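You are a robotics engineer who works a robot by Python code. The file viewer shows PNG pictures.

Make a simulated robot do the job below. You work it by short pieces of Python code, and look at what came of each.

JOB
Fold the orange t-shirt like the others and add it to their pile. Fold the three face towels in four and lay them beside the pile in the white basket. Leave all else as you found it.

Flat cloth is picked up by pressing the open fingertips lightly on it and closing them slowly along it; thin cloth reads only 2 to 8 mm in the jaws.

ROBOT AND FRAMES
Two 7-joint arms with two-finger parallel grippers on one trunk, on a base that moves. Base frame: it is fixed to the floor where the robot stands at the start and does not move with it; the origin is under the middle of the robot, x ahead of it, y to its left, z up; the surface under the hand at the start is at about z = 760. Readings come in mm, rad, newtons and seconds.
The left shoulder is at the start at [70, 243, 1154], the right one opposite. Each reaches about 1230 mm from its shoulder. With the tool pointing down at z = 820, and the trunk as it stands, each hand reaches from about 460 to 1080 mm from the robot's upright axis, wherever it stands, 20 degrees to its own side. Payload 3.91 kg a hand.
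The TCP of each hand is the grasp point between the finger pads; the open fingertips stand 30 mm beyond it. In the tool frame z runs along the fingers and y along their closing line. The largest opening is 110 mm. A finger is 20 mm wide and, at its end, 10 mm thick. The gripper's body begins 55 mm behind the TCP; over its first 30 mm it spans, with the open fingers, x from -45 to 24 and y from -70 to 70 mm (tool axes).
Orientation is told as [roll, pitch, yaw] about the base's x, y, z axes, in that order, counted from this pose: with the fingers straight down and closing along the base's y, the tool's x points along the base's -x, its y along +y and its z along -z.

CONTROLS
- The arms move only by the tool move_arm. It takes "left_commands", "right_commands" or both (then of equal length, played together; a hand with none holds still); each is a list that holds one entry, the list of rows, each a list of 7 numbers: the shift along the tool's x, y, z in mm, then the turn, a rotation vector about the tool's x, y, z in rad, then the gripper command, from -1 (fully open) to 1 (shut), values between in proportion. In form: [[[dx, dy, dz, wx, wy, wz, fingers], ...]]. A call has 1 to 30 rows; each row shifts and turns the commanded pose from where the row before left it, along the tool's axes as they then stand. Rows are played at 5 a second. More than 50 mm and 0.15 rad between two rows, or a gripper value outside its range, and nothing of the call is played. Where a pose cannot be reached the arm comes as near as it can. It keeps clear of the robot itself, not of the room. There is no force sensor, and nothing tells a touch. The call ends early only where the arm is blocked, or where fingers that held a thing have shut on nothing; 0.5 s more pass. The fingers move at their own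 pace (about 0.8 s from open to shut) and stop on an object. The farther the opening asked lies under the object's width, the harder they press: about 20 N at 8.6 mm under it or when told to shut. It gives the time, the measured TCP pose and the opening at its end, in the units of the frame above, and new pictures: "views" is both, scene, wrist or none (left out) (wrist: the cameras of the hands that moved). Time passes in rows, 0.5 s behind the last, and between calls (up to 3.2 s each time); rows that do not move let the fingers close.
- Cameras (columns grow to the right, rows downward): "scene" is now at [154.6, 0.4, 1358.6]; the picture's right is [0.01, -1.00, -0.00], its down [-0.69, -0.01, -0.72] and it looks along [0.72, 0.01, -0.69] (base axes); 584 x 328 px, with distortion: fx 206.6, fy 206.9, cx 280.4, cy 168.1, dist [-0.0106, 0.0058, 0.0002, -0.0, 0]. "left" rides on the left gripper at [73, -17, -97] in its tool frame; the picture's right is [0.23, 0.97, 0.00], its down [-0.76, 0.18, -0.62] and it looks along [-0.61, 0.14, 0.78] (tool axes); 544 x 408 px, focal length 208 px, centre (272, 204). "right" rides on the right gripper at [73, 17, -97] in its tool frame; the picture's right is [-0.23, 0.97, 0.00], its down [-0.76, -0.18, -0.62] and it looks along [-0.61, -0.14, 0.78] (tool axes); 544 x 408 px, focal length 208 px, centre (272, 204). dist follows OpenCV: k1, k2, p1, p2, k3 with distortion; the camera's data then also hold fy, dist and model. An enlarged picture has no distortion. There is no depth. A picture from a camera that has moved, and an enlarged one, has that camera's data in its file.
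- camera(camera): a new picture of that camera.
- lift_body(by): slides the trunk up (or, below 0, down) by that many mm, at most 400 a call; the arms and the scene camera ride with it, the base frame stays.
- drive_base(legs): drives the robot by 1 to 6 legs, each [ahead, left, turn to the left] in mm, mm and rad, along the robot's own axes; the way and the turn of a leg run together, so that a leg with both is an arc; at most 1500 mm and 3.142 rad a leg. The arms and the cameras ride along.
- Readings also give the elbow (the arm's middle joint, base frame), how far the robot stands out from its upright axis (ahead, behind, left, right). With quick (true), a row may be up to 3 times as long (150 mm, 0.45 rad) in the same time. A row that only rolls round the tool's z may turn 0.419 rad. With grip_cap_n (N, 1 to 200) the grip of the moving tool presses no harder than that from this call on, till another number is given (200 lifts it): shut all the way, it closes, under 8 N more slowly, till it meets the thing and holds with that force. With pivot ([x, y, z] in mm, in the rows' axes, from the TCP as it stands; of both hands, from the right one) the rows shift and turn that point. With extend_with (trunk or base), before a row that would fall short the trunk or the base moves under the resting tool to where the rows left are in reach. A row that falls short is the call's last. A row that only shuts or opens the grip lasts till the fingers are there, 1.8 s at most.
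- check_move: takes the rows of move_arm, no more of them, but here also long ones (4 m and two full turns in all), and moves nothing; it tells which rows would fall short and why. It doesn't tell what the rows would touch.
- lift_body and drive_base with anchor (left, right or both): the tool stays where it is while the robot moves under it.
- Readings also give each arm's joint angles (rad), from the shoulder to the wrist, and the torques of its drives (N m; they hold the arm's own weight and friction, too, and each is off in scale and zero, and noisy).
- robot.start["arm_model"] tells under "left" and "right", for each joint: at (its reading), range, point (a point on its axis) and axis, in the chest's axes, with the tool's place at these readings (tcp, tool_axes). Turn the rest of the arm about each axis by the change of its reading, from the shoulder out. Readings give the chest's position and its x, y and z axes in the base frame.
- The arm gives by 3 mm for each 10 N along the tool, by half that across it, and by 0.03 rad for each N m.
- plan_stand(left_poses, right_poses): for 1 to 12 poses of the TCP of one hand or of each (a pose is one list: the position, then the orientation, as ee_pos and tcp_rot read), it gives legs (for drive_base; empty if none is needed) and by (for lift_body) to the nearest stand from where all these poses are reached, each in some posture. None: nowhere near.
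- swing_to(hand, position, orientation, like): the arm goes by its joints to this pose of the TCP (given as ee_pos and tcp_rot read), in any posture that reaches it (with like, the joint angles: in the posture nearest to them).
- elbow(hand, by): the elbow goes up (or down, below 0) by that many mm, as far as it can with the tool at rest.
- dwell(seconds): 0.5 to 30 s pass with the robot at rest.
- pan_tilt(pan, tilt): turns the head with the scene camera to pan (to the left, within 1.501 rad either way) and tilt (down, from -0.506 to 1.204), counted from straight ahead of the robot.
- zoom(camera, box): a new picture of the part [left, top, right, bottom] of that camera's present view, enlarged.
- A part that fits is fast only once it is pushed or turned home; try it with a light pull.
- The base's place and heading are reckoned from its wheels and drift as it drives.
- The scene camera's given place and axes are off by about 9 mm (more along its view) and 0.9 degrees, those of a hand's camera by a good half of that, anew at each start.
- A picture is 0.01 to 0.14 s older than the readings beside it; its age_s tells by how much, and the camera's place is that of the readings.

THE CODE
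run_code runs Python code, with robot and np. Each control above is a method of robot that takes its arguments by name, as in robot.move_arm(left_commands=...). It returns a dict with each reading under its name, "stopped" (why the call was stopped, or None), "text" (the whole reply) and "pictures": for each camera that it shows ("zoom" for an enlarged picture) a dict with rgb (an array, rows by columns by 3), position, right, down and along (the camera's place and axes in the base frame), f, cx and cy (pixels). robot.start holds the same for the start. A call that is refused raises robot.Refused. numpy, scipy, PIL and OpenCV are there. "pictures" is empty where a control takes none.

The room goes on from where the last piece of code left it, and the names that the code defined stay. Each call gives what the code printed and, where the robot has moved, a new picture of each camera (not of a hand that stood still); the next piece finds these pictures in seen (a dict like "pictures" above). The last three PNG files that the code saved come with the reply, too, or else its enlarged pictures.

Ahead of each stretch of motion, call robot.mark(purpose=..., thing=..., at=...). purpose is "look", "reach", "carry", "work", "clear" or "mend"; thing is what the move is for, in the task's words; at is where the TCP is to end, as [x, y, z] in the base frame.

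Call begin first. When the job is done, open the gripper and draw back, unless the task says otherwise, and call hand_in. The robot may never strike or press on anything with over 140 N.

Request:
begin()

```text
The code runs in /workdir/runs/start0.
t: 0.0
left_ee_pos: [820.5, 303.1, 947.1]
left_tcp_rot: [0.002, 0.0, 0.0]
left_opening: 110.0
left_joint angles: [1.347, 0.871, -1.279, 1.702, 1.436, -1.702, 0.799]
left_joint torques: [45.31, -1.48, 24.93, 5.59, -0.23, -0.04, -0.09]
left_elbow: [439.0, 633.0, 1082.0]
right_ee_pos: [760.2, -458.4, 921.8]
right_tcp_rot: [-0.002, 0.002, -0.002]
right_opening: 110.0
right_joint angles: [0.749, 0.888, -0.475, 1.778, 1.127, -2.014, 0.51]
right_joint torques: [34.13, 23.36, 14.53, 8.06, -0.22, 0.3, -0.6]
right_elbow: [335.0, -652.0, 918.0]
trunk travel left (down, up): [-599.0, 341.0]
robot x, y, heading: [-5.8, 0.0, 0.004]
stands out: [880.0, 270.0, 720.0, 750.0]
chest position: [10.9, -0.7, 1153.7]
chest axes: [[1.0, 0.0002, -0.0095], [-0.0002, 1.0, 0.0006], [0.0095, -0.0006, 1.0]]
head pan, tilt: [0.012, 0.759]
at 0 s; pictures: scene, right, left
```

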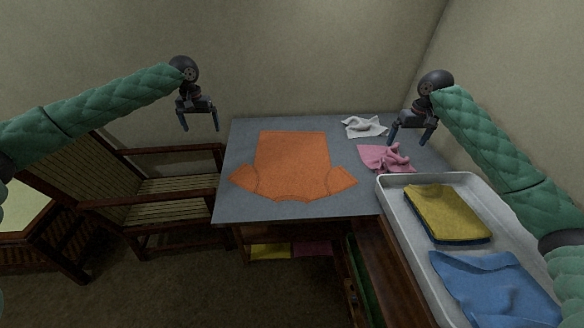

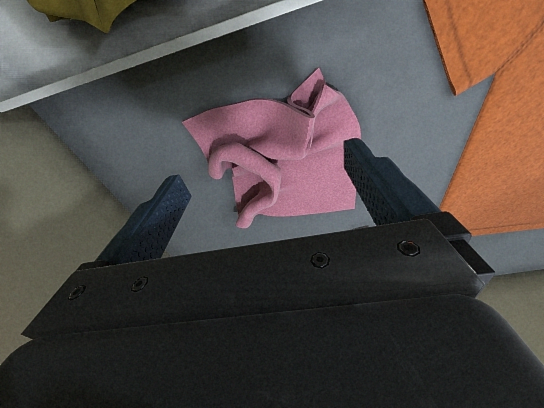

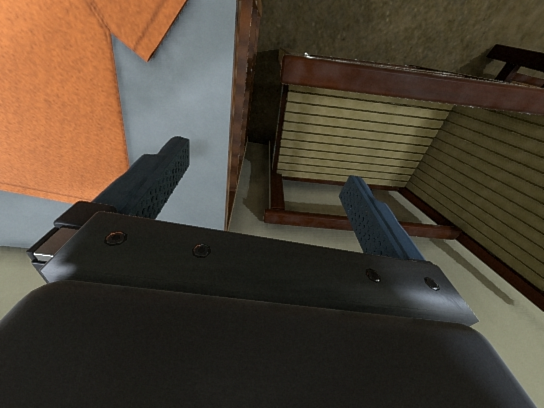

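```python
import numpy as np, cv2
from PIL import Image
print(robot.start.keys())
for k,v in robot.start['pictures'].items():
    print(k,{a:(b if a!='rgb' else b.shape) for a,b in v.items()})
print(robot.start['arm_model'])
Z={}
for name,box in dict(shirt=[205,105,375,230],towels=[330,100,450,190],basket=[365,160,584,328]).items():
    r=robot.zoom(camera='scene',box=box)
    p=r['pictures']['zoom']; Z[name]=p
    print({a:(b if a!='rgb' else b.shape) for a,b in p.items()})
    Image.fromarray(p['rgb']).save(name+'.png')
print(r['text'])
```

```text
dict_keys(['stopped', 'text', 't', 'left_ee_pos', 'left_tcp_rot', 'left_opening', 'left_joint angles', 'left_joint torques', 'left_elbow', 'right_ee_pos', 'right_tcp_rot', 'right_opening', 'right_joint angles', 'right_joint torques', 'right_elbow', 'trunk travel left (down, up)', 'robot x, y, heading', 'stands out', 'chest position', 'chest axes', 'head pan, tilt', 'pictures', 'arm_model'])
scene {'position': array([1.5460e+02, 4.0000e-01, 1.3586e+03]), 'right': array([ 1.320e-02, -9.999e-01, -7.000e-04]), 'down': array([-0.6949, -0.0087, -0.719 ]), 'along': array([ 0.719,  0.01 , -0.695]), 'f': 206.6, 'cx': 280.4, 'cy': 168.1, 'fy': 206.9, 'dist': array([-0.0106,  0.0058,  0.0002, -0.    ,  0.    ]), 'model': 'radial', 'age_s': 0.032, 'rgb': (328, 584, 3)}
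right {'position': array([ 686.3, -441.7, 1018.4]), 'right': array([ 0.2273,  0.9738, -0.0014]), 'down': array([ 0.7623, -0.177 ,  0.6226]), 'along': array([ 0.606 , -0.1426, -0.7826]), 'f': 208.3, 'cx': 272.0, 'cy': 204.0, 'age_s': 0.047, 'rgb': (408, 544, 3)}
left {'position': array([ 748.7,  286.6, 1043.6]), 'right': array([-0.2281,  0.9736,  0.0023]), 'down': array([0.7617, 0.177 , 0.6233]), 'along': array([ 0.6065,  0.1439, -0.7819]), 'f': 208.3, 'cx': 272.0, 'cy': 204.0, 'age_s': 0.044, 'rgb': (408, 544, 3)}
{'left': {'at': [1.34827, 0.87074, -1.27915, 1.70117, 1.43658, -1.70205, 0.79971], 'range': [[-1.15192, 2.96706], [-0.40143, 2.56563], [-2.56563, 2.56563], [0.03491, 2.51327], [-2.86234, 2.86234], [-2.00713, 2.00713], [-3.00197, 3.00197]], 'point': [[59.0, 156.5, 1.2], [59.0, 243.2, 1.2], [161.2, 367.2, -21.0], [428.4, 633.8, -68.1], [565.3, 545.4, -49.6], [799.0, 304.0, -1.0], [800.0, 304.0, -56.0]], 'axis': [[0.0, -1.0, 0.0006], [0.2115, 0.0006, 0.9774], [-0.6297, -0.7647, 0.1367], [0.0124, -0.1859, -0.9825], [-0.6883, 0.7111, -0.1432], [-0.7171, -0.6968, -0.0134], [-0.0183, -0.0004, 0.9998]], 'slides': [False, False, False, False, False, False, False], 'tcp': [802.4, 304.1, -191.0], 'tool_axes': [[-0.9998, 0.0001, -0.0183], [0.0001, 1.0, 0.0004], [0.0183, 0.0004, -0.9998]]}, 'right': {'at': [0.74892, 0.8889, -0.47421, 1.77762, 1.12783, -2.01341, 0.50964], 'range': [[-1.15192, 2.96706], [-0.40143, 2.56563], [-2.56563, 2.56563], [0.03491, 2.51327], [-2.86234, 2.86234], [-2.00713, 2.00713], [-3.00197, 3.00197]], 'point': [[59.0, -155.2, 1.4], [59.0, -241.8, 1.5], [129.4, -367.8, -72.7], [326.5, -651.2, -232.6], [473.9, -606.7, -176.1], [739.2, -456.8, -26.5], [740.2, -457.0, -81.5]], 'axis': [[0.0, -1.0, 0.0006], [-0.7259, -0.0004, -0.6878], [0.4334, -0.7767, -0.457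], [-0.1435, -0.5602, 0.8158], [0.7817, 0.4414, 0.4406], [0.4868, -0.8734, 0.0114], [0.0175, -0.0033, -0.9998]], 'slides': [False, False, False, False, False, False, False], 'tcp': [742.5, -457.5, -216.5], 'tool_axes': [[-0.9998, 0.0011, -0.0175], [0.0012, 1.0, -0.0033], [0.0175, -0.0033, -0.9998]]}}
{'position': array([1.5460e+02, 4.0000e-01, 1.3586e+03]), 'right': array([ 1.320e-02, -9.999e-01, -7.000e-04]), 'down': array([-0.6949, -0.0087, -0.719 ]), 'along': array([ 0.719,  0.01 , -0.695]), 'f': 540.4, 'cx': 266.6, 'cy': 165.2, 'age_s': 0.032, 'rgb': (327, 584, 3)}
{'position': array([1.5460e+02, 4.0000e-01, 1.3586e+03]), 'right': array([ 1.320e-02, -9.999e-01, -7.000e-04]), 'down': array([-0.6949, -0.0087, -0.719 ]), 'along': array([ 0.719,  0.01 , -0.695]), 'f': 748.9, 'cx': -107.0, 'cy': 247.8, 'age_s': 0.032, 'rgb': (327, 584, 3)}
{'position': array([1.5460e+02, 4.0000e-01, 1.3586e+03]), 'right': array([ 1.320e-02, -9.999e-01, -7.000e-04]), 'down': array([-0.6949, -0.0087, -0.719 ]), 'along': array([ 0.719,  0.01 , -0.695]), 'f': 401.3, 'cx': -7.1, 'cy': 15.8, 'age_s': 0.032, 'rgb': (327, 584, 3)}
1.94 times; it has an f, cx and cy of its own
at 0 s; pictures: shirt.png, towels.png, basket.png
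```

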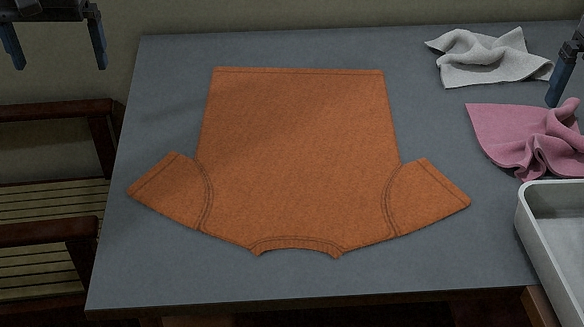

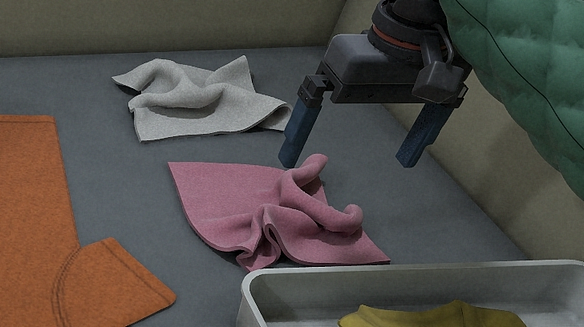

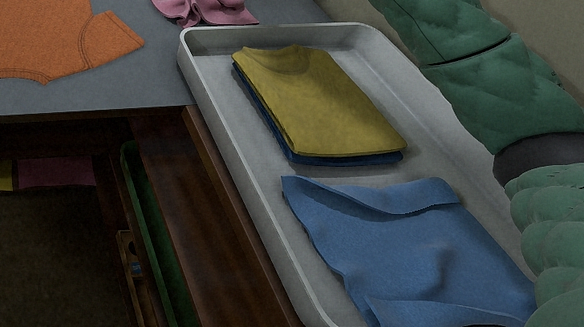

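```python
def save(p,name,scale=1):
    im=Image.fromarray(p['rgb'])
    if scale!=1: im=im.resize((int(im.width*scale),int(im.height*scale)),Image.LANCZOS)
    im.save(name+'.png')
def zoom(cam,box,name=None,scale=1.6):
    r=robot.zoom(camera=cam,box=box); p=r['pictures']['zoom']
    if name: save(p,name,scale); Z[name]=p
    return p
zoom('scene',[385,170,505,255],'pile0')
robot.mark(purpose='look',thing='white basket',at=[760,-458,922])
r=robot.pan_tilt(pan=-0.85,tilt=0.95)
print(r['text'])
S1=r['pictures']['scene']
save(S1,'s1',2)
```

```text
t: 1.6
left_ee_pos: [820.6, 303.0, 947.2]
left_tcp_rot: [0.002, 0.002, 0.0]
left_opening: 110.0
left_joint angles: [1.349, 0.869, -1.279, 1.7, 1.436, -1.703, 0.799]
left_joint torques: [42.56, -1.91, 26.89, 6.0, -0.13, -0.18, -0.04]
left_elbow: [439.0, 633.0, 1082.0]
right_ee_pos: [760.4, -458.0, 922.0]
right_tcp_rot: [-0.002, 0.002, -0.002]
right_opening: 110.0
right_joint angles: [0.75, 0.888, -0.475, 1.777, 1.127, -2.014, 0.51]
right_joint torques: [33.57, 24.04, 13.73, 8.74, -0.33, 0.2, -0.53]
right_elbow: [336.0, -651.0, 918.0]
trunk travel left (down, up): [-599.0, 341.0]
robot x, y, heading: [-5.8, 0.0, 0.004]
stands out: [880.0, 270.0, 720.0, 750.0]
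chest position: [10.9, -0.7, 1153.7]
chest axes: [[1.0, 0.0002, -0.0095], [-0.0002, 1.0, 0.0006], [0.0095, -0.0006, 1.0]]
head pan, tilt: [-0.85, 0.948]
at 2 s; pictures: scene, pile0.png, s1.png
```

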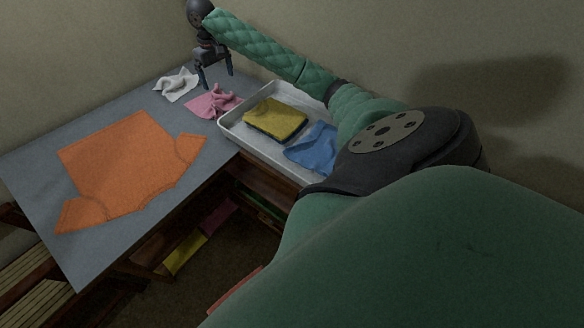

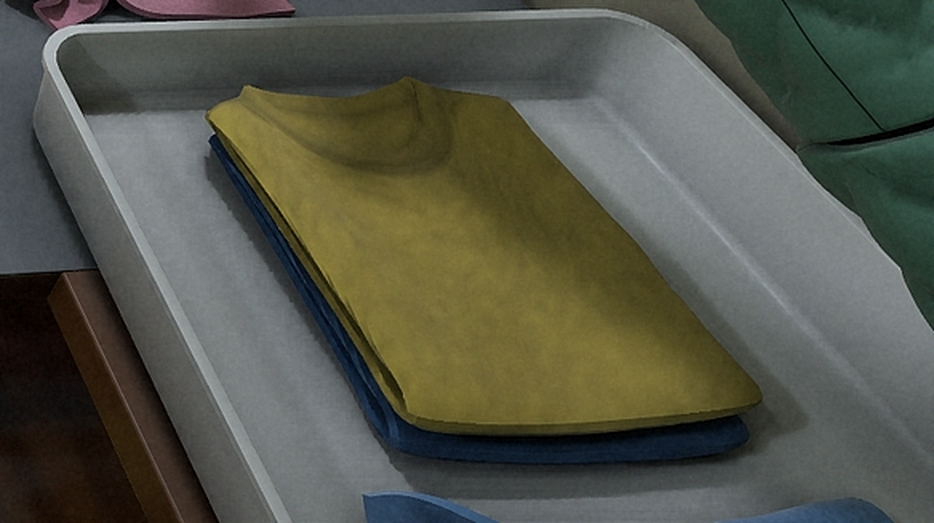

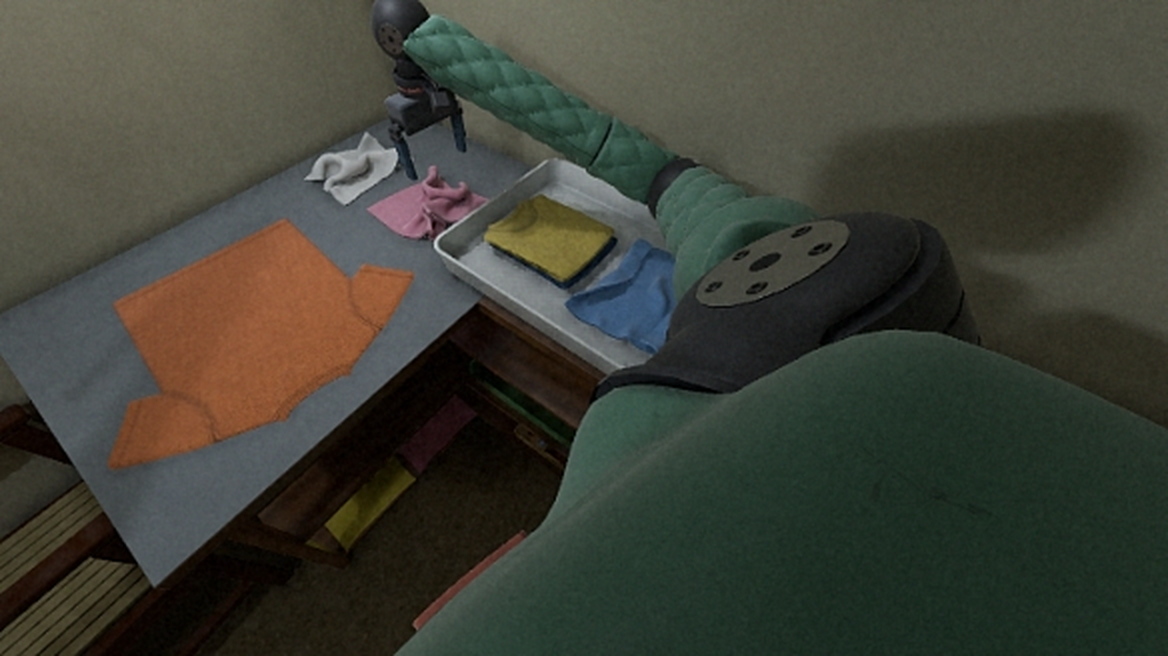

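```python
def ray(p,u,v):
    f=p['f']; fy=p.get('fy',f)
    if 'dist' in p and p['dist'] is not None:
        K=np.array([[f,0,p['cx']],[0,fy,p['cy']],[0,0,1]])
        x,y=cv2.undistortPoints(np.array([[[u,v]]],float),K,np.array(p['dist'],float))[0,0]
    else: x,y=(u-p['cx'])/f,(v-p['cy'])/fy
    d=np.array(p['along'])+x*np.array(p['right'])+y*np.array(p['down'])
    return np.array(p['position'],float),d/np.linalg.norm(d)
def onz(p,u,v,z=760):
    o,d=ray(p,u,v); return o+d*(z-o[2])/d[2]
def proj(p,P):
    P=np.atleast_2d(np.array(P,float))-p['position']
    X=P@p['right'];Y=P@p['down'];Zc=P@p['along']
    x=X/Zc;y=Y/Zc
    if 'dist' in p and p['dist'] is not None:
        k1,k2,p1,p2,k3=p['dist']; r2=x*x+y*y; s=1+k1*r2+k2*r2*r2+k3*r2**3
        x,y=x*s+2*p1*x*y+p2*(r2+2*x*x), y*s+p1*(r2+2*y*y)+2*p2*x*y
    return np.stack([p['cx']+p['f']*x,p['cy']+p.get('fy',p['f'])*y],1),Zc
def tri(*obs):
    A=np.zeros((3,3));b=np.zeros(3);R=[]
    for p,u,v in obs:
        o,d=ray(p,u,v);M=np.eye(3)-np.outer(d,d);A+=M;b+=M@o;R.append((o,M))
    X=np.linalg.solve(A,b)
    return X,[round(float(np.linalg.norm(M@(X-o))),1) for o,M in R]
def top(ps,x0,x1,y0,y1,z=760,s=1.5,name=None,grid=50):
    # picture up = +x, picture left = +y
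    H=int((x1-x0)*s);W=int((y1-y0)*s)
    xs=x1-(np.arange(H)+.5)/s; ys=y1-(np.arange(W)+.5)/s
    X,Y=np.meshgrid(xs,ys,indexing='ij')
    P=np.stack([X.ravel(),Y.ravel(),np.full(X.size,z)],1)
    out=np.zeros((H,W,3),np.uint8)
    if isinstance(ps,dict): ps=[ps]
    for p in ps:
        uv,zc=proj(p,P); uv[zc<=1]=-100
        m=uv.reshape(H,W,2).astype(np.float32)
        im=cv2.remap(p['rgb'],m[...,0],m[...,1],cv2.INTER_CUBIC)
        h,w=p['rgb'].shape[:2]
        ok=(m[...,0]>=0)&(m[...,0]<=w-1)&(m[...,1]>=0)&(m[...,1]<=h-1)
        out[ok]=im[ok]
    raw=out.copy()
    if name:
        out=np.clip(255*(out/255.)**0.75,0,255).astype(np.uint8); o2=out.copy()
        for x in range(int(np.ceil(x0/grid))*grid,int(x1)+1,grid):
            r=int((x1-x)*s); cv2.line(o2,(0,r),(W,r),(255,255,255),1)
        for y in range(int(np.ceil(y0/grid))*grid,int(y1)+1,grid):
            c=int((y1-y)*s); cv2.line(o2,(c,0),(c,H),(255,255,255),1)
        out=cv2.addWeighted(out,0.75,o2,0.25,0)
        for x in range(int(np.ceil(x0/grid))*grid,int(x1)+1,grid):
            cv2.putText(out,str(x),(2,int((x1-x)*s)-2),0,0.4,(255,255,0),1)
        for y in range(int(np.ceil(y0/grid))*grid,int(y1)+1,grid):
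            cv2.putText(out,str(y),(int((y1-y)*s)+2,12),0,0.4,(0,255,255),1)
        Image.fromarray(out).save(name+'.png')
    return raw
S0=robot.start['pictures']['scene'];R0=robot.start['pictures']['right'];L0=robot.start['pictures']['left']
top([S0,Z['basket'],Z['towels'],Z['shirt']],150,1150,-850,350,s=1.0,name='t0')
zoom('scene',[230,80,360,190],'b1')
zoom('scene',[140,180,290,300],'shelf')
# triangulations
print('sleeve L hem corner',tri((Z['shirt'],173,151),(L0,147,61)))
print('sleeve R hem corner',tri((Z['shirt'],424,157),(R0,456,95)))
print('pink corner',tri((Z['towels'],168,162),(R0,355,209)))
print('pink corner2',tri((Z['towels'],390,262),(R0,182,122)))
```

```text
sleeve L hem corner (array([798.04026128, 159.90087923, 768.01327633]), [1.3, 1.3])
sleeve R hem corner (array([ 787.60272568, -246.98579862,  759.64217822]), [6.8, 6.8])
pink corner (array([ 945.88319362, -353.78065353,  747.83812208]), [6.0, 6.0])
pink corner2 (array([ 739.24387468, -547.51795795,  776.93376162]), [10.4, 10.4])
at 2 s; pictures: t0.png, b1.png, shelf.png
```

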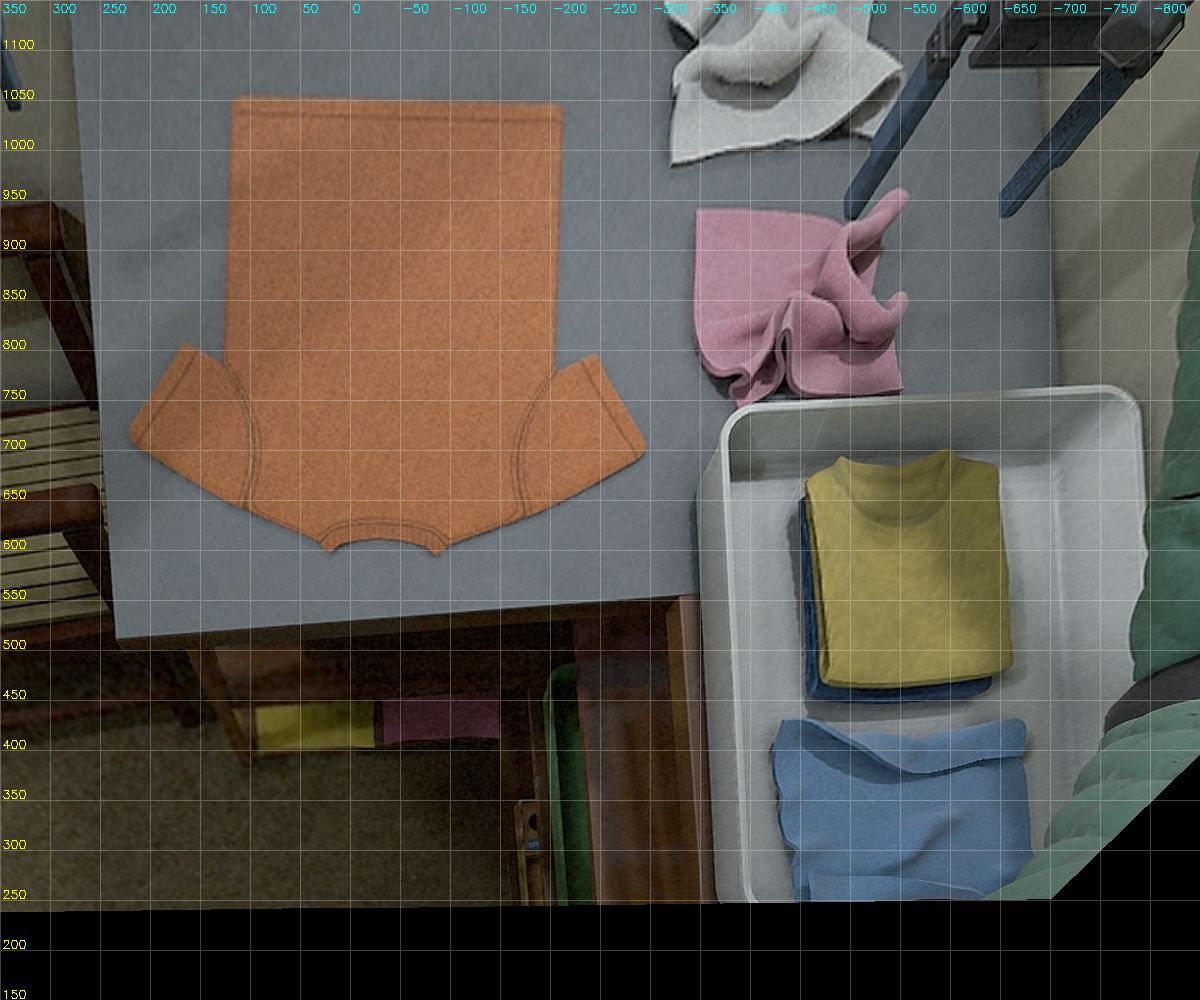

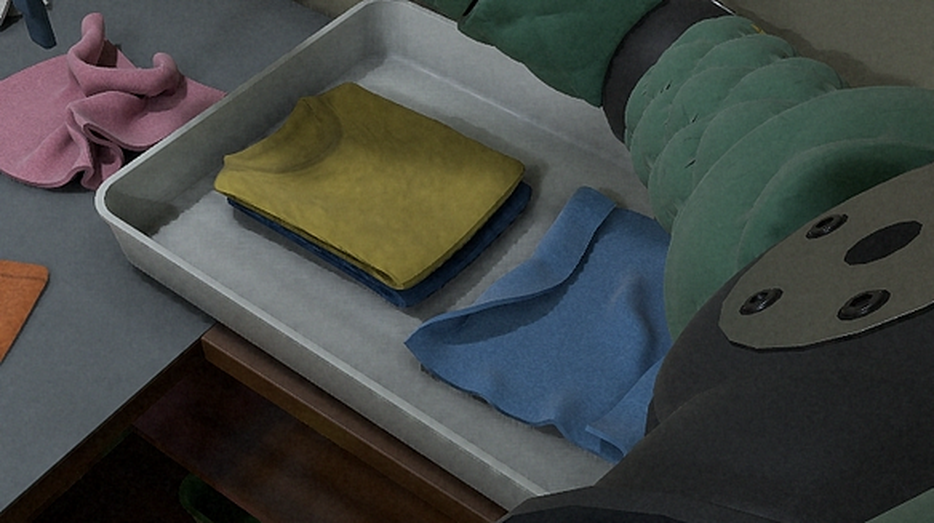

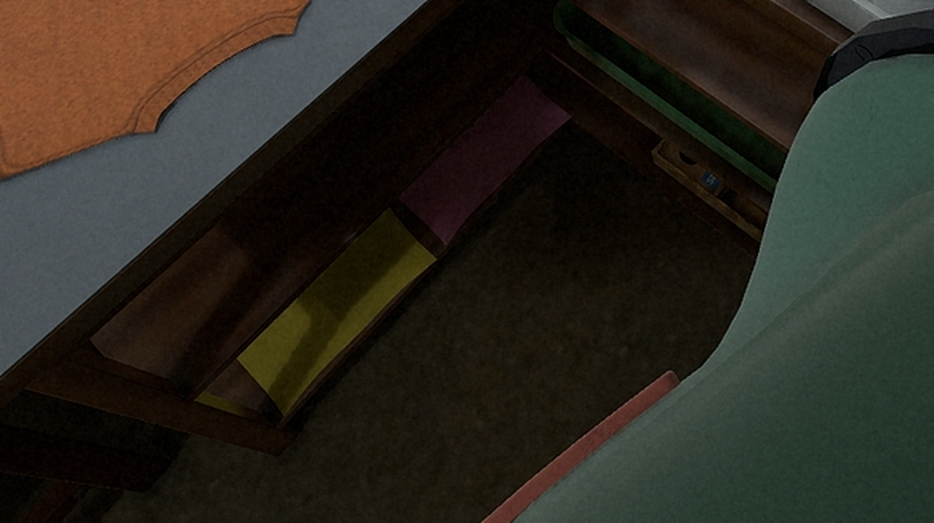

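```python
def save(p,name,scale=1,g=0.75):
    a=np.clip(255*(p['rgb']/255.)**g,0,255).astype(np.uint8)
    im=Image.fromarray(a)
    if scale!=1: im=im.resize((int(im.width*scale),int(im.height*scale)),Image.LANCZOS)
    im.save(name+'.png')
def zoom(cam,box,name=None,scale=2,g=0.75):
    r=robot.zoom(camera=cam,box=box); p=r['pictures']['zoom']
    if name: save(p,name,scale,g); Z[name]=p
    return p
print({a:b for a,b in S1.items() if a!='rgb'})
zoom('scene',[140,58,230,110],'w1')
zoom('scene',[175,75,265,127],'p1')
zoom('right',[160,50,390,240],'pR')
```

```text
{'position': array([ 115.6,  -61.1, 1342.6]), 'right': array([-0.7516, -0.6596,  0.0067]), 'down': array([-0.5414,  0.611 , -0.5775]), 'along': array([ 0.3768, -0.4377, -0.8163]), 'f': 206.6, 'cx': 280.4, 'cy': 168.1, 'fy': 206.9, 'dist': array([-0.0106,  0.0058,  0.0002, -0.    ,  0.    ]), 'model': 'radial', 'age_s': 0.048}
at 2 s; pictures: w1.png, p1.png, pR.png
```

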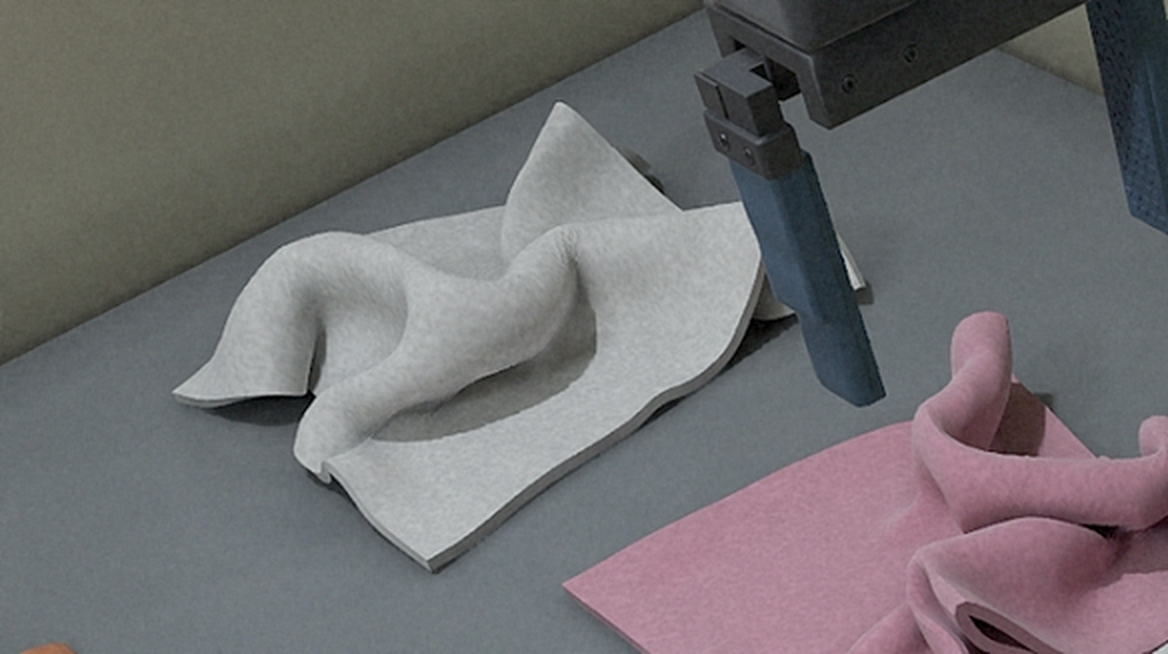

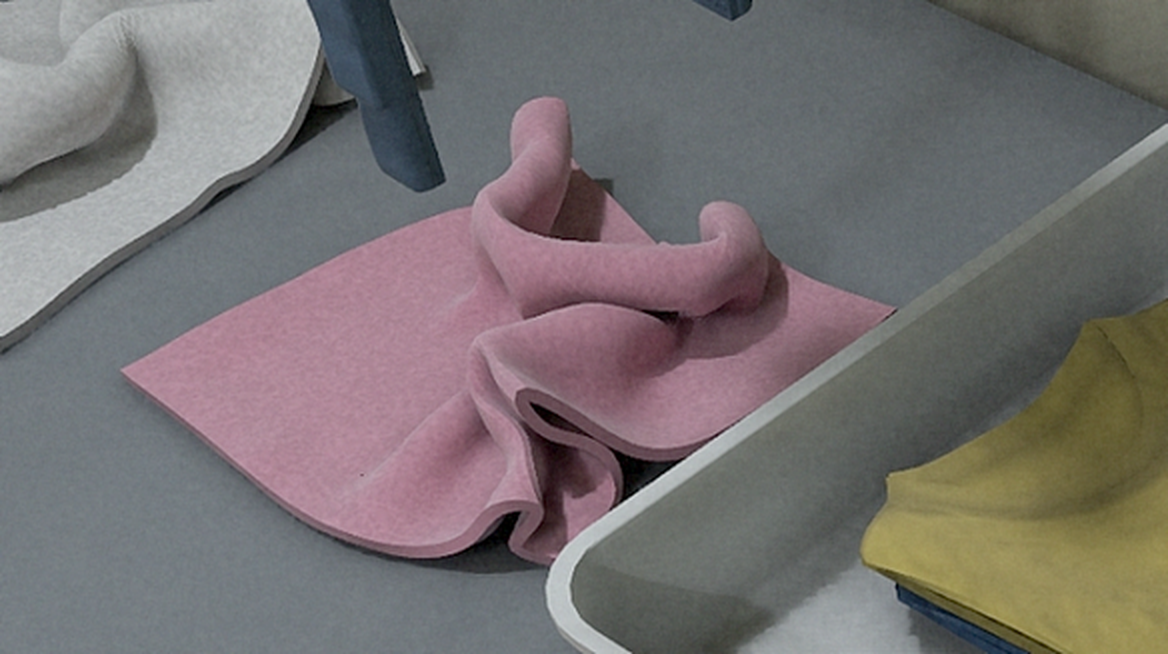

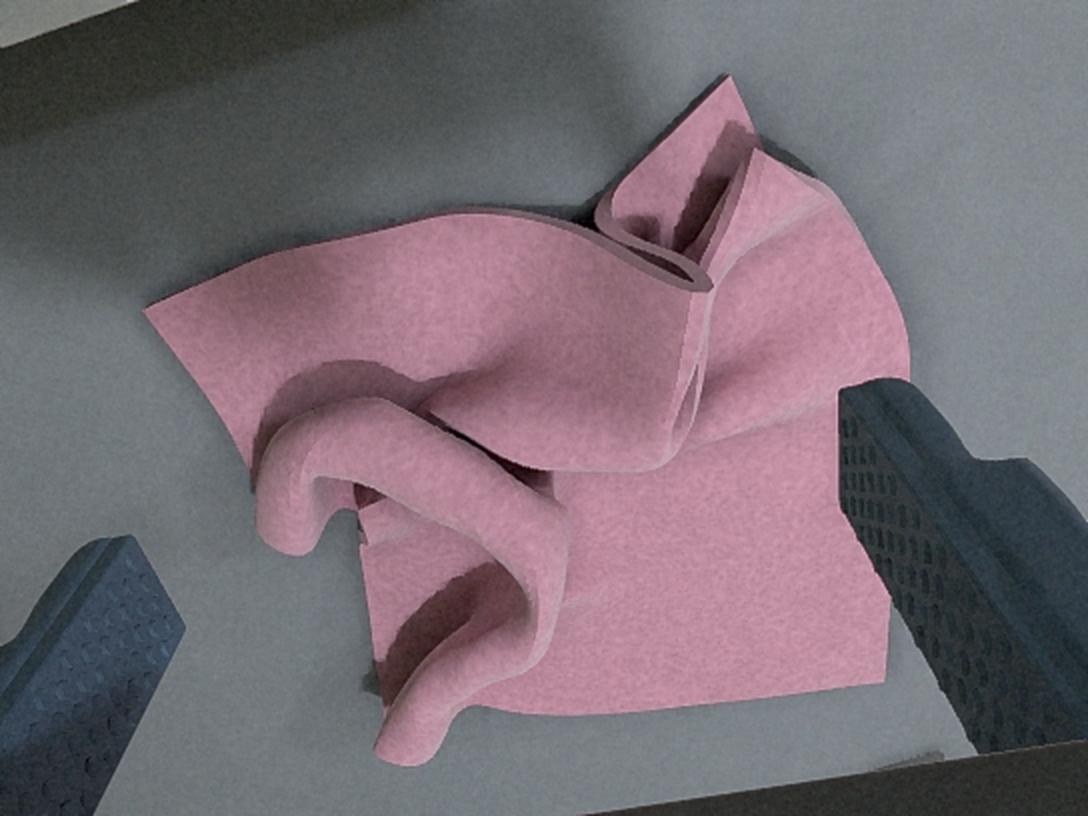

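```python
zoom('scene',[270,115,370,185],'bl1')
zoom('scene',[232,92,322,148],'pile1')
zoom('scene',[150,190,260,285],'shelf',g=0.45)
r=robot.check_move(right_commands=[[[400,-70,50,0,0,0,-1]]]); print(r)
```

```text
{'stopped': None, 'text': 'every row is in reach', 'every row is in reach': '', 'pictures': {}}
at 2 s; pictures: scene, bl1.png, pile1.png, shelf.png
```

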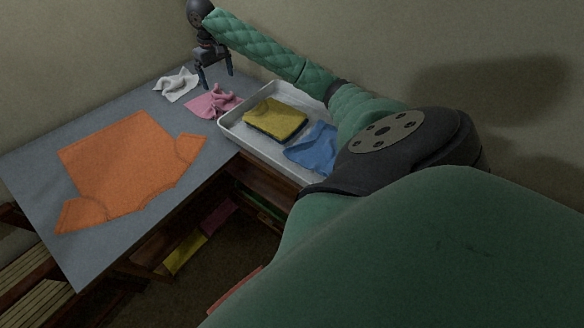

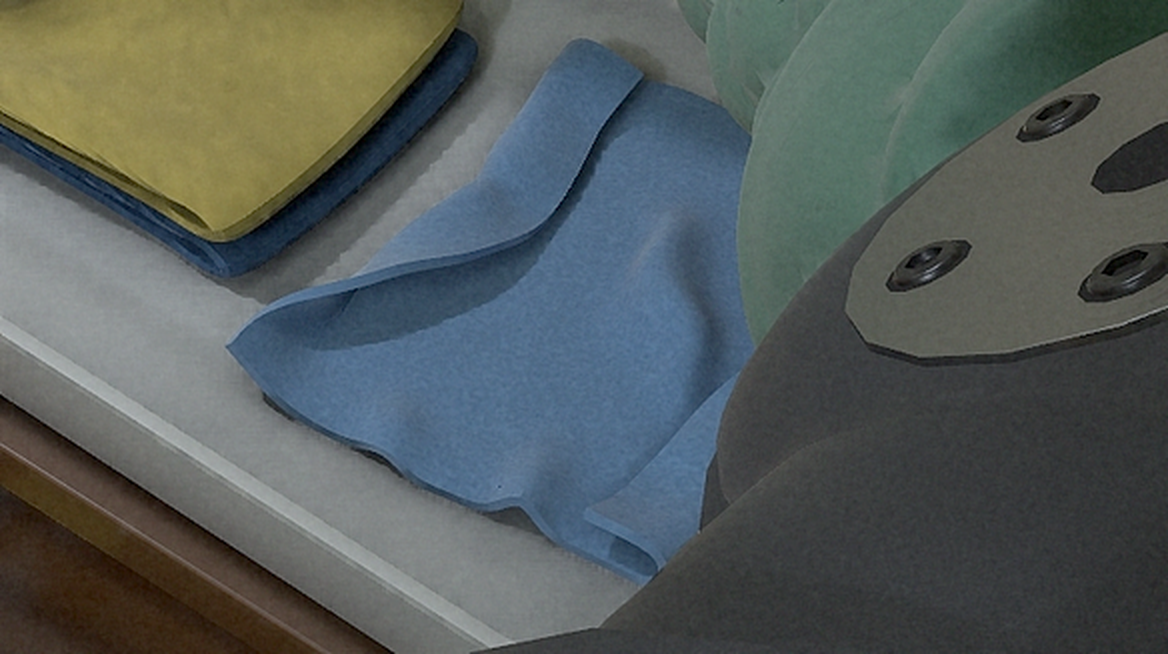

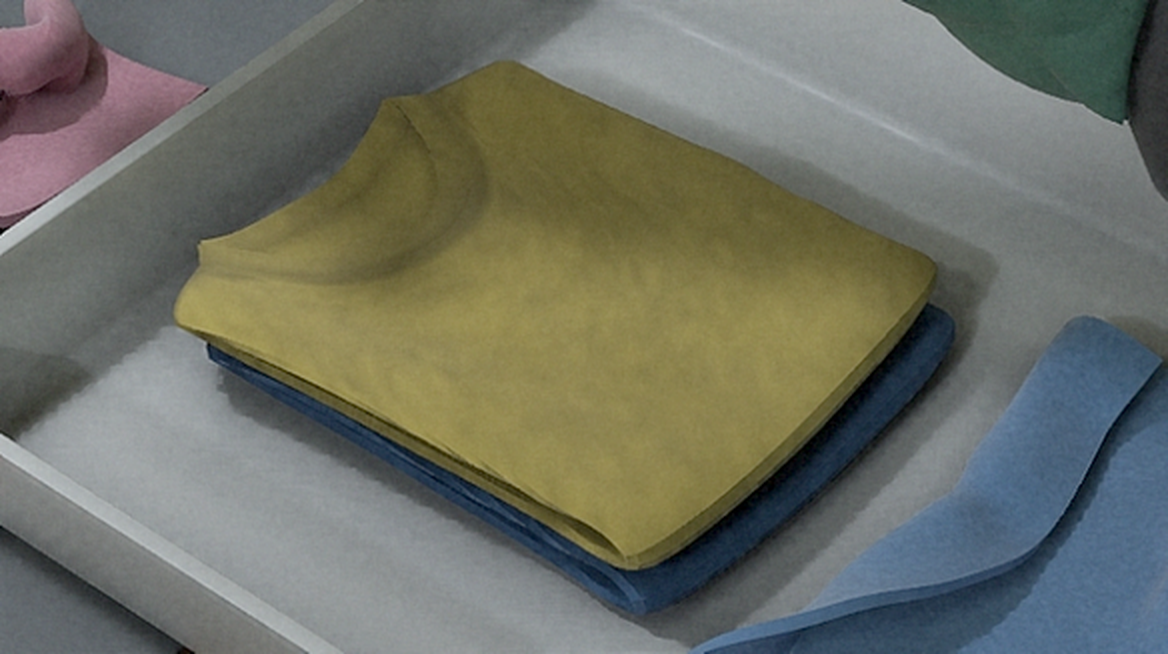

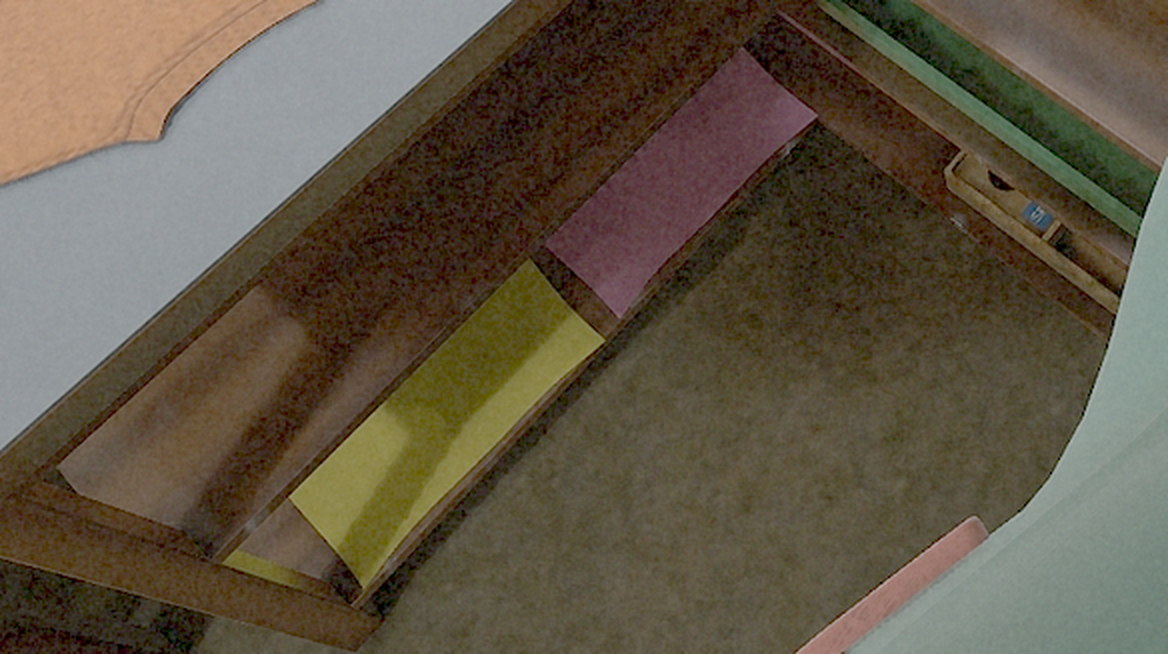

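```python
for i,(a,b) in enumerate([((247,87),(200,242)),((410,78),(385,98)),((408,422),(630,562)),((760,398),(935,265))]):
    print('pile',tri((Z['pile0'],a[0]/1.6,a[1]/1.6),(Z['pile1'],b[0]/2,b[1]/2)))
print('base edge',[onz(S1,262,267,z).round() for z in (200,300,400)])
zoom('scene',[290,10,387,65],'wallA1');zoom('scene',[200,0,297,55],'wallB1');zoom('scene',[380,20,477,75],'wallC1')
zoom('scene',[40,100,215,245],'sh1'); zoom('scene',[185,45,245,100],'fR1')
zoom('scene',[205,70,305,126],'rim1')
robot.mark(purpose='look',thing='orange t-shirt',at=[760,-458,922])
r=robot.pan_tilt(pan=-0.15,tilt=0.8)
S2=r['pictures']['scene']
save(S2,'s2',2)
print({a:b for a,b in S2.items() if a!='rgb'})
```

```text
pile (array([ 676.50260209, -477.60503617,  775.29113839]), [0.8, 0.8])
pile (array([ 679.28116216, -574.59141949,  781.29812172]), [1.2, 1.2])
pile (array([ 458.35139916, -460.43897132,  777.57547886]), [0.3, 0.3])
pile (array([ 472.59405011, -639.9094534 ,  777.13655693]), [0.7, 0.7])
base edge [array([ 308., -151.,  200.]), array([ 292., -143.,  300.]), array([ 275., -135.,  400.])]
{'position': array([ 151.4,  -14.3, 1354.9]), 'right': array([-1.507e-01, -9.886e-01,  8.000e-04]), 'down': array([-0.7157,  0.1085, -0.69  ]), 'along': array([ 0.682 , -0.1046, -0.7238]), 'f': 206.6, 'cx': 280.4, 'cy': 168.1, 'fy': 206.9, 'dist': array([-0.0106,  0.0058,  0.0002, -0.    ,  0.    ]), 'model': 'radial', 'age_s': 0.021}
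at 3 s; pictures: scene, fR1.png, rim1.png, s2.png
```

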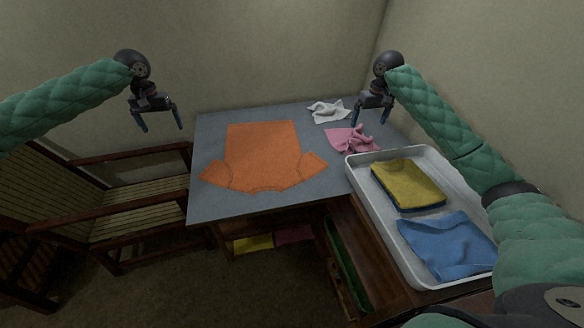

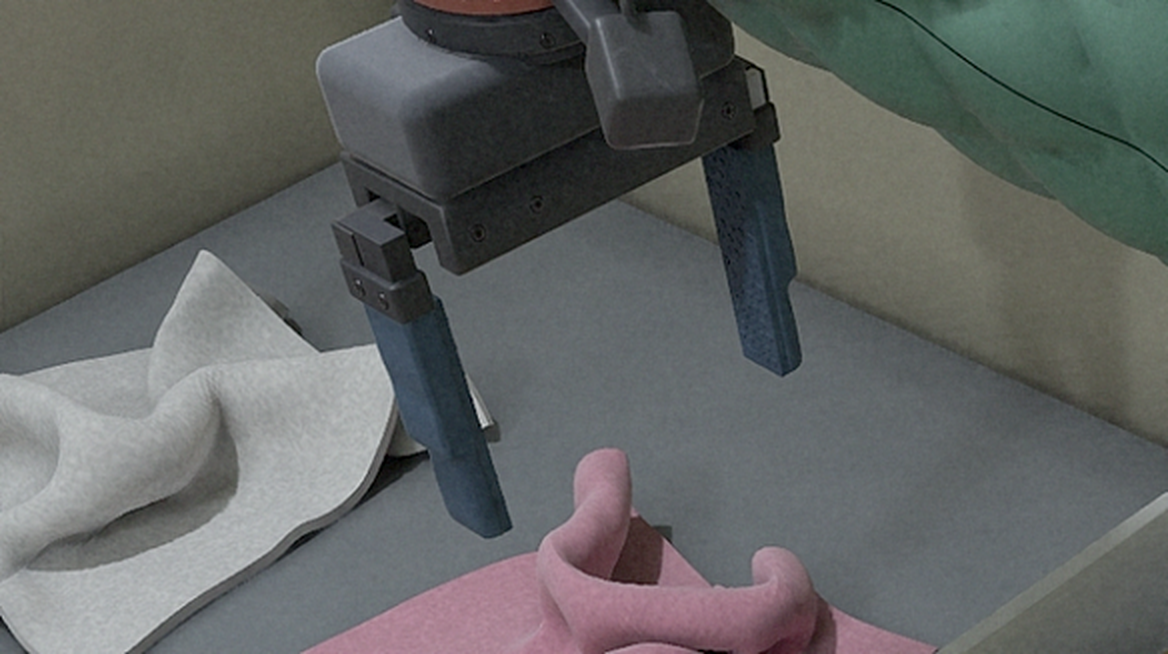

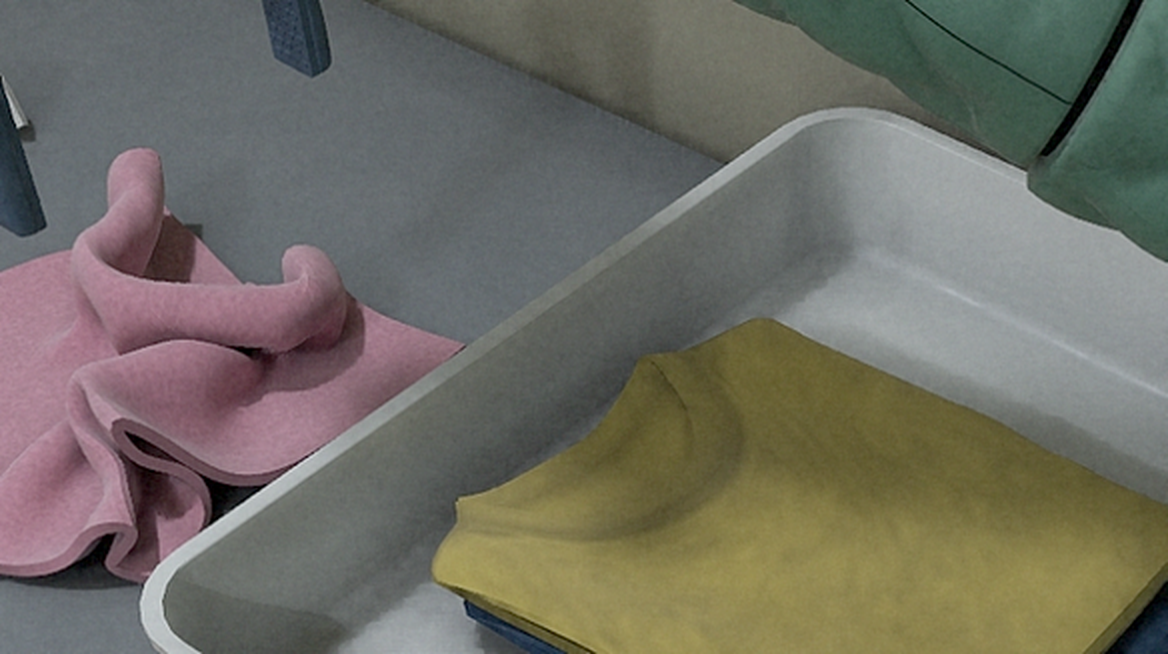

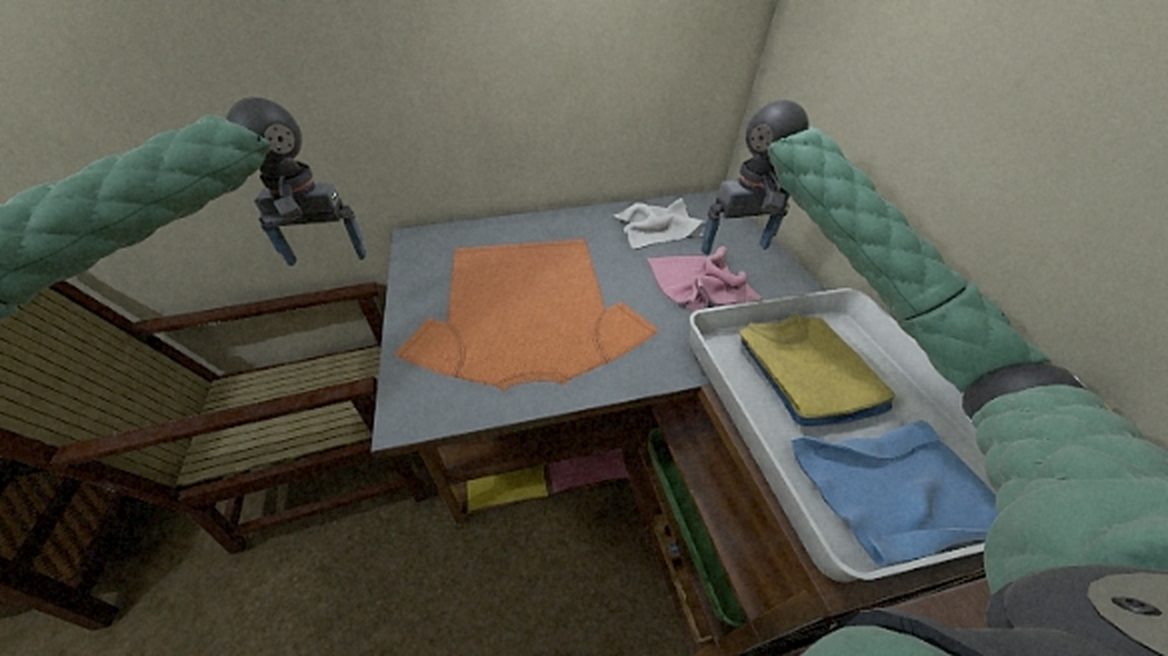

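```python
def zoomP(cam,base,P,w=97,name=None,scale=2,g=0.75):
    uv,_=proj(base,P); u,v=uv[0]; h=w*base['rgb'].shape[0]/base['rgb'].shape[1]
    H,W=base['rgb'].shape[:2]
    l=min(max(u-w/2,0),W-w); t=min(max(v-h/2,0),H-h)
    return zoom(cam,[float(l),float(t),float(l+w),float(t+h)],name,scale,g)
# wall stereo
def warp_plane(p,y0,xs,zs):
    X,Zz=np.meshgrid(xs,zs); Y=y0+(X-800)*0.058
    uv,_=proj(p,np.stack([X.ravel(),Y.ravel(),Zz.ravel()],1)); m=uv.reshape(*X.shape,2).astype(np.float32)
    g=p['rgb'].astype(np.float32).mean(2); g=cv2.GaussianBlur(g,(0,0),1.5)-cv2.GaussianBlur(g,(0,0),10)
    return cv2.remap(g,m[...,0],m[...,1],cv2.INTER_LINEAR,borderValue=float('nan'))
for k in ['wallA1','wallC1']:
    p=Z[k]; o,d=ray(p,292,163); P=o+d*(-760-o[1])/d[1]
    q=zoomP('scene',S2,P,97,k+'b')
    xs=np.arange(P[0]-250,P[0]+250,1.); zs=np.arange(P[2]-250,P[2]+250,1.)
    res=[]
    for y0 in range(-660,-900,-10):
        a=warp_plane(p,y0,xs,zs); b=warp_plane(q,y0,xs,zs); ok=np.isfinite(a)&np.isfinite(b)&(abs(a)<4)&(abs(b)<4)
        res.append((y0,round(float(np.corrcoef(a[ok],b[ok])[0,1]),2) if ok.sum()>500 else None))
    print(k,P.round(),res)
zoom('scene',[110,85,207,140],'fL2'); zoom('scene',[320,85,417,140],'fR2'); zoom('scene',[185,110,345,200],'sh2')
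```

```text
wallA1 [ 466. -760. 1033.] [(-660, 0.16), (-670, 0.16), (-680, 0.15), (-690, 0.13), (-700, 0.13), (-710, 0.11), (-720, 0.11), (-730, 0.1), (-740, 0.09), (-750, 0.1), (-760, 0.1), (-770, 0.09), (-780, 0.09), (-790, 0.09), (-800, 0.08), (-810, 0.08), (-820, 0.08), (-830, 0.08), (-840, 0.06), (-850, 0.06), (-860, 0.06), (-870, 0.04), (-880, 0.04), (-890, 0.04)]
wallC1 [ 200. -760. 1082.] [(-660, None), (-670, None), (-680, None), (-690, None), (-700, None), (-710, None), (-720, None), (-730, None), (-740, None), (-750, None), (-760, None), (-770, None), (-780, None), (-790, None), (-800, None), (-810, None), (-820, None), (-830, None), (-840, None), (-850, None), (-860, None), (-870, None), (-880, None), (-890, None)]
at 3 s; pictures: fL2.png, fR2.png, sh2.png
```

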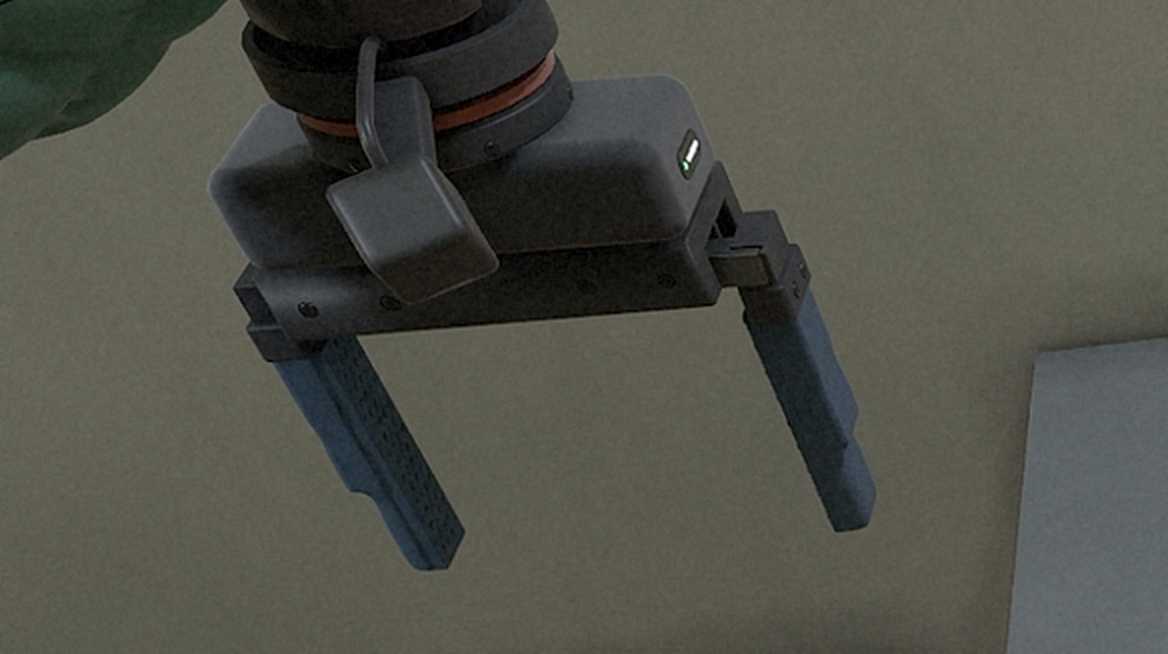

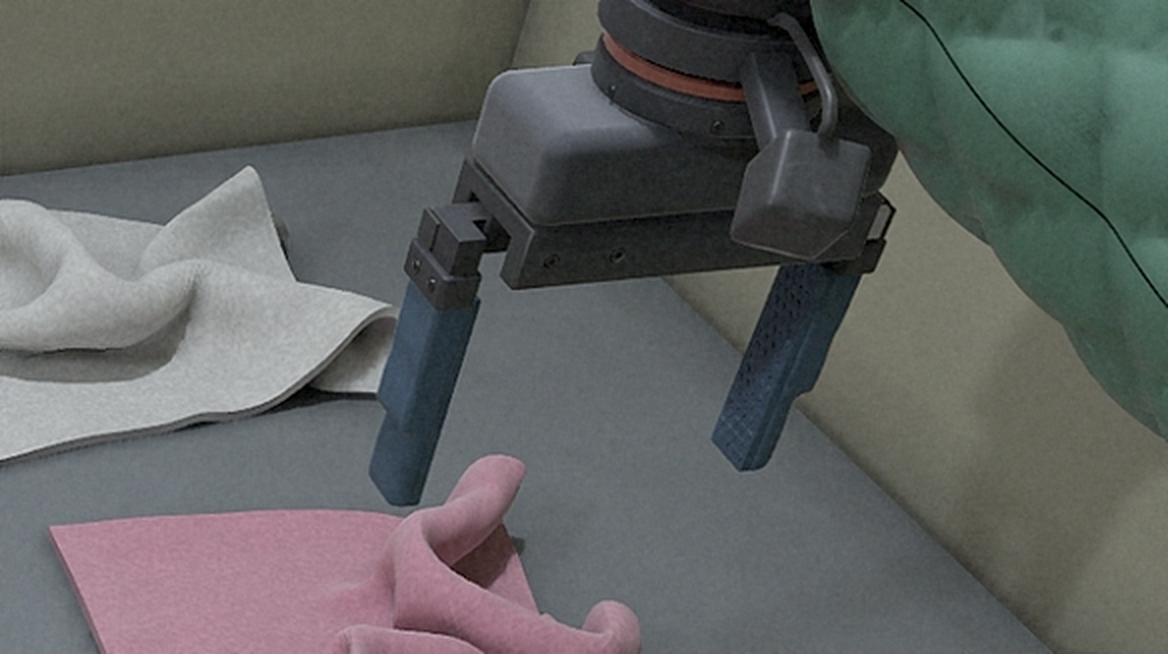

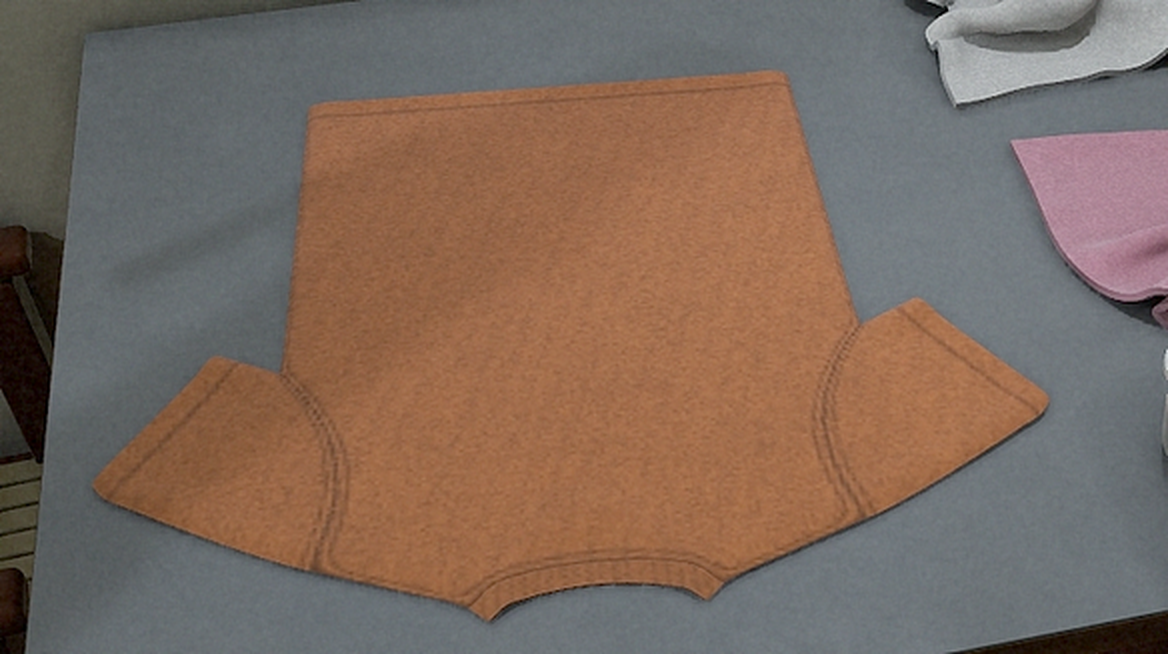

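```python
zoom('left',[0,0,272,204],'La'); zoom('left',[150,100,422,304],'Lb'); zoom('right',[300,0,544,183],'Ra')
```

```text
at 3 s; pictures: La.png, Lb.png, Ra.png
```

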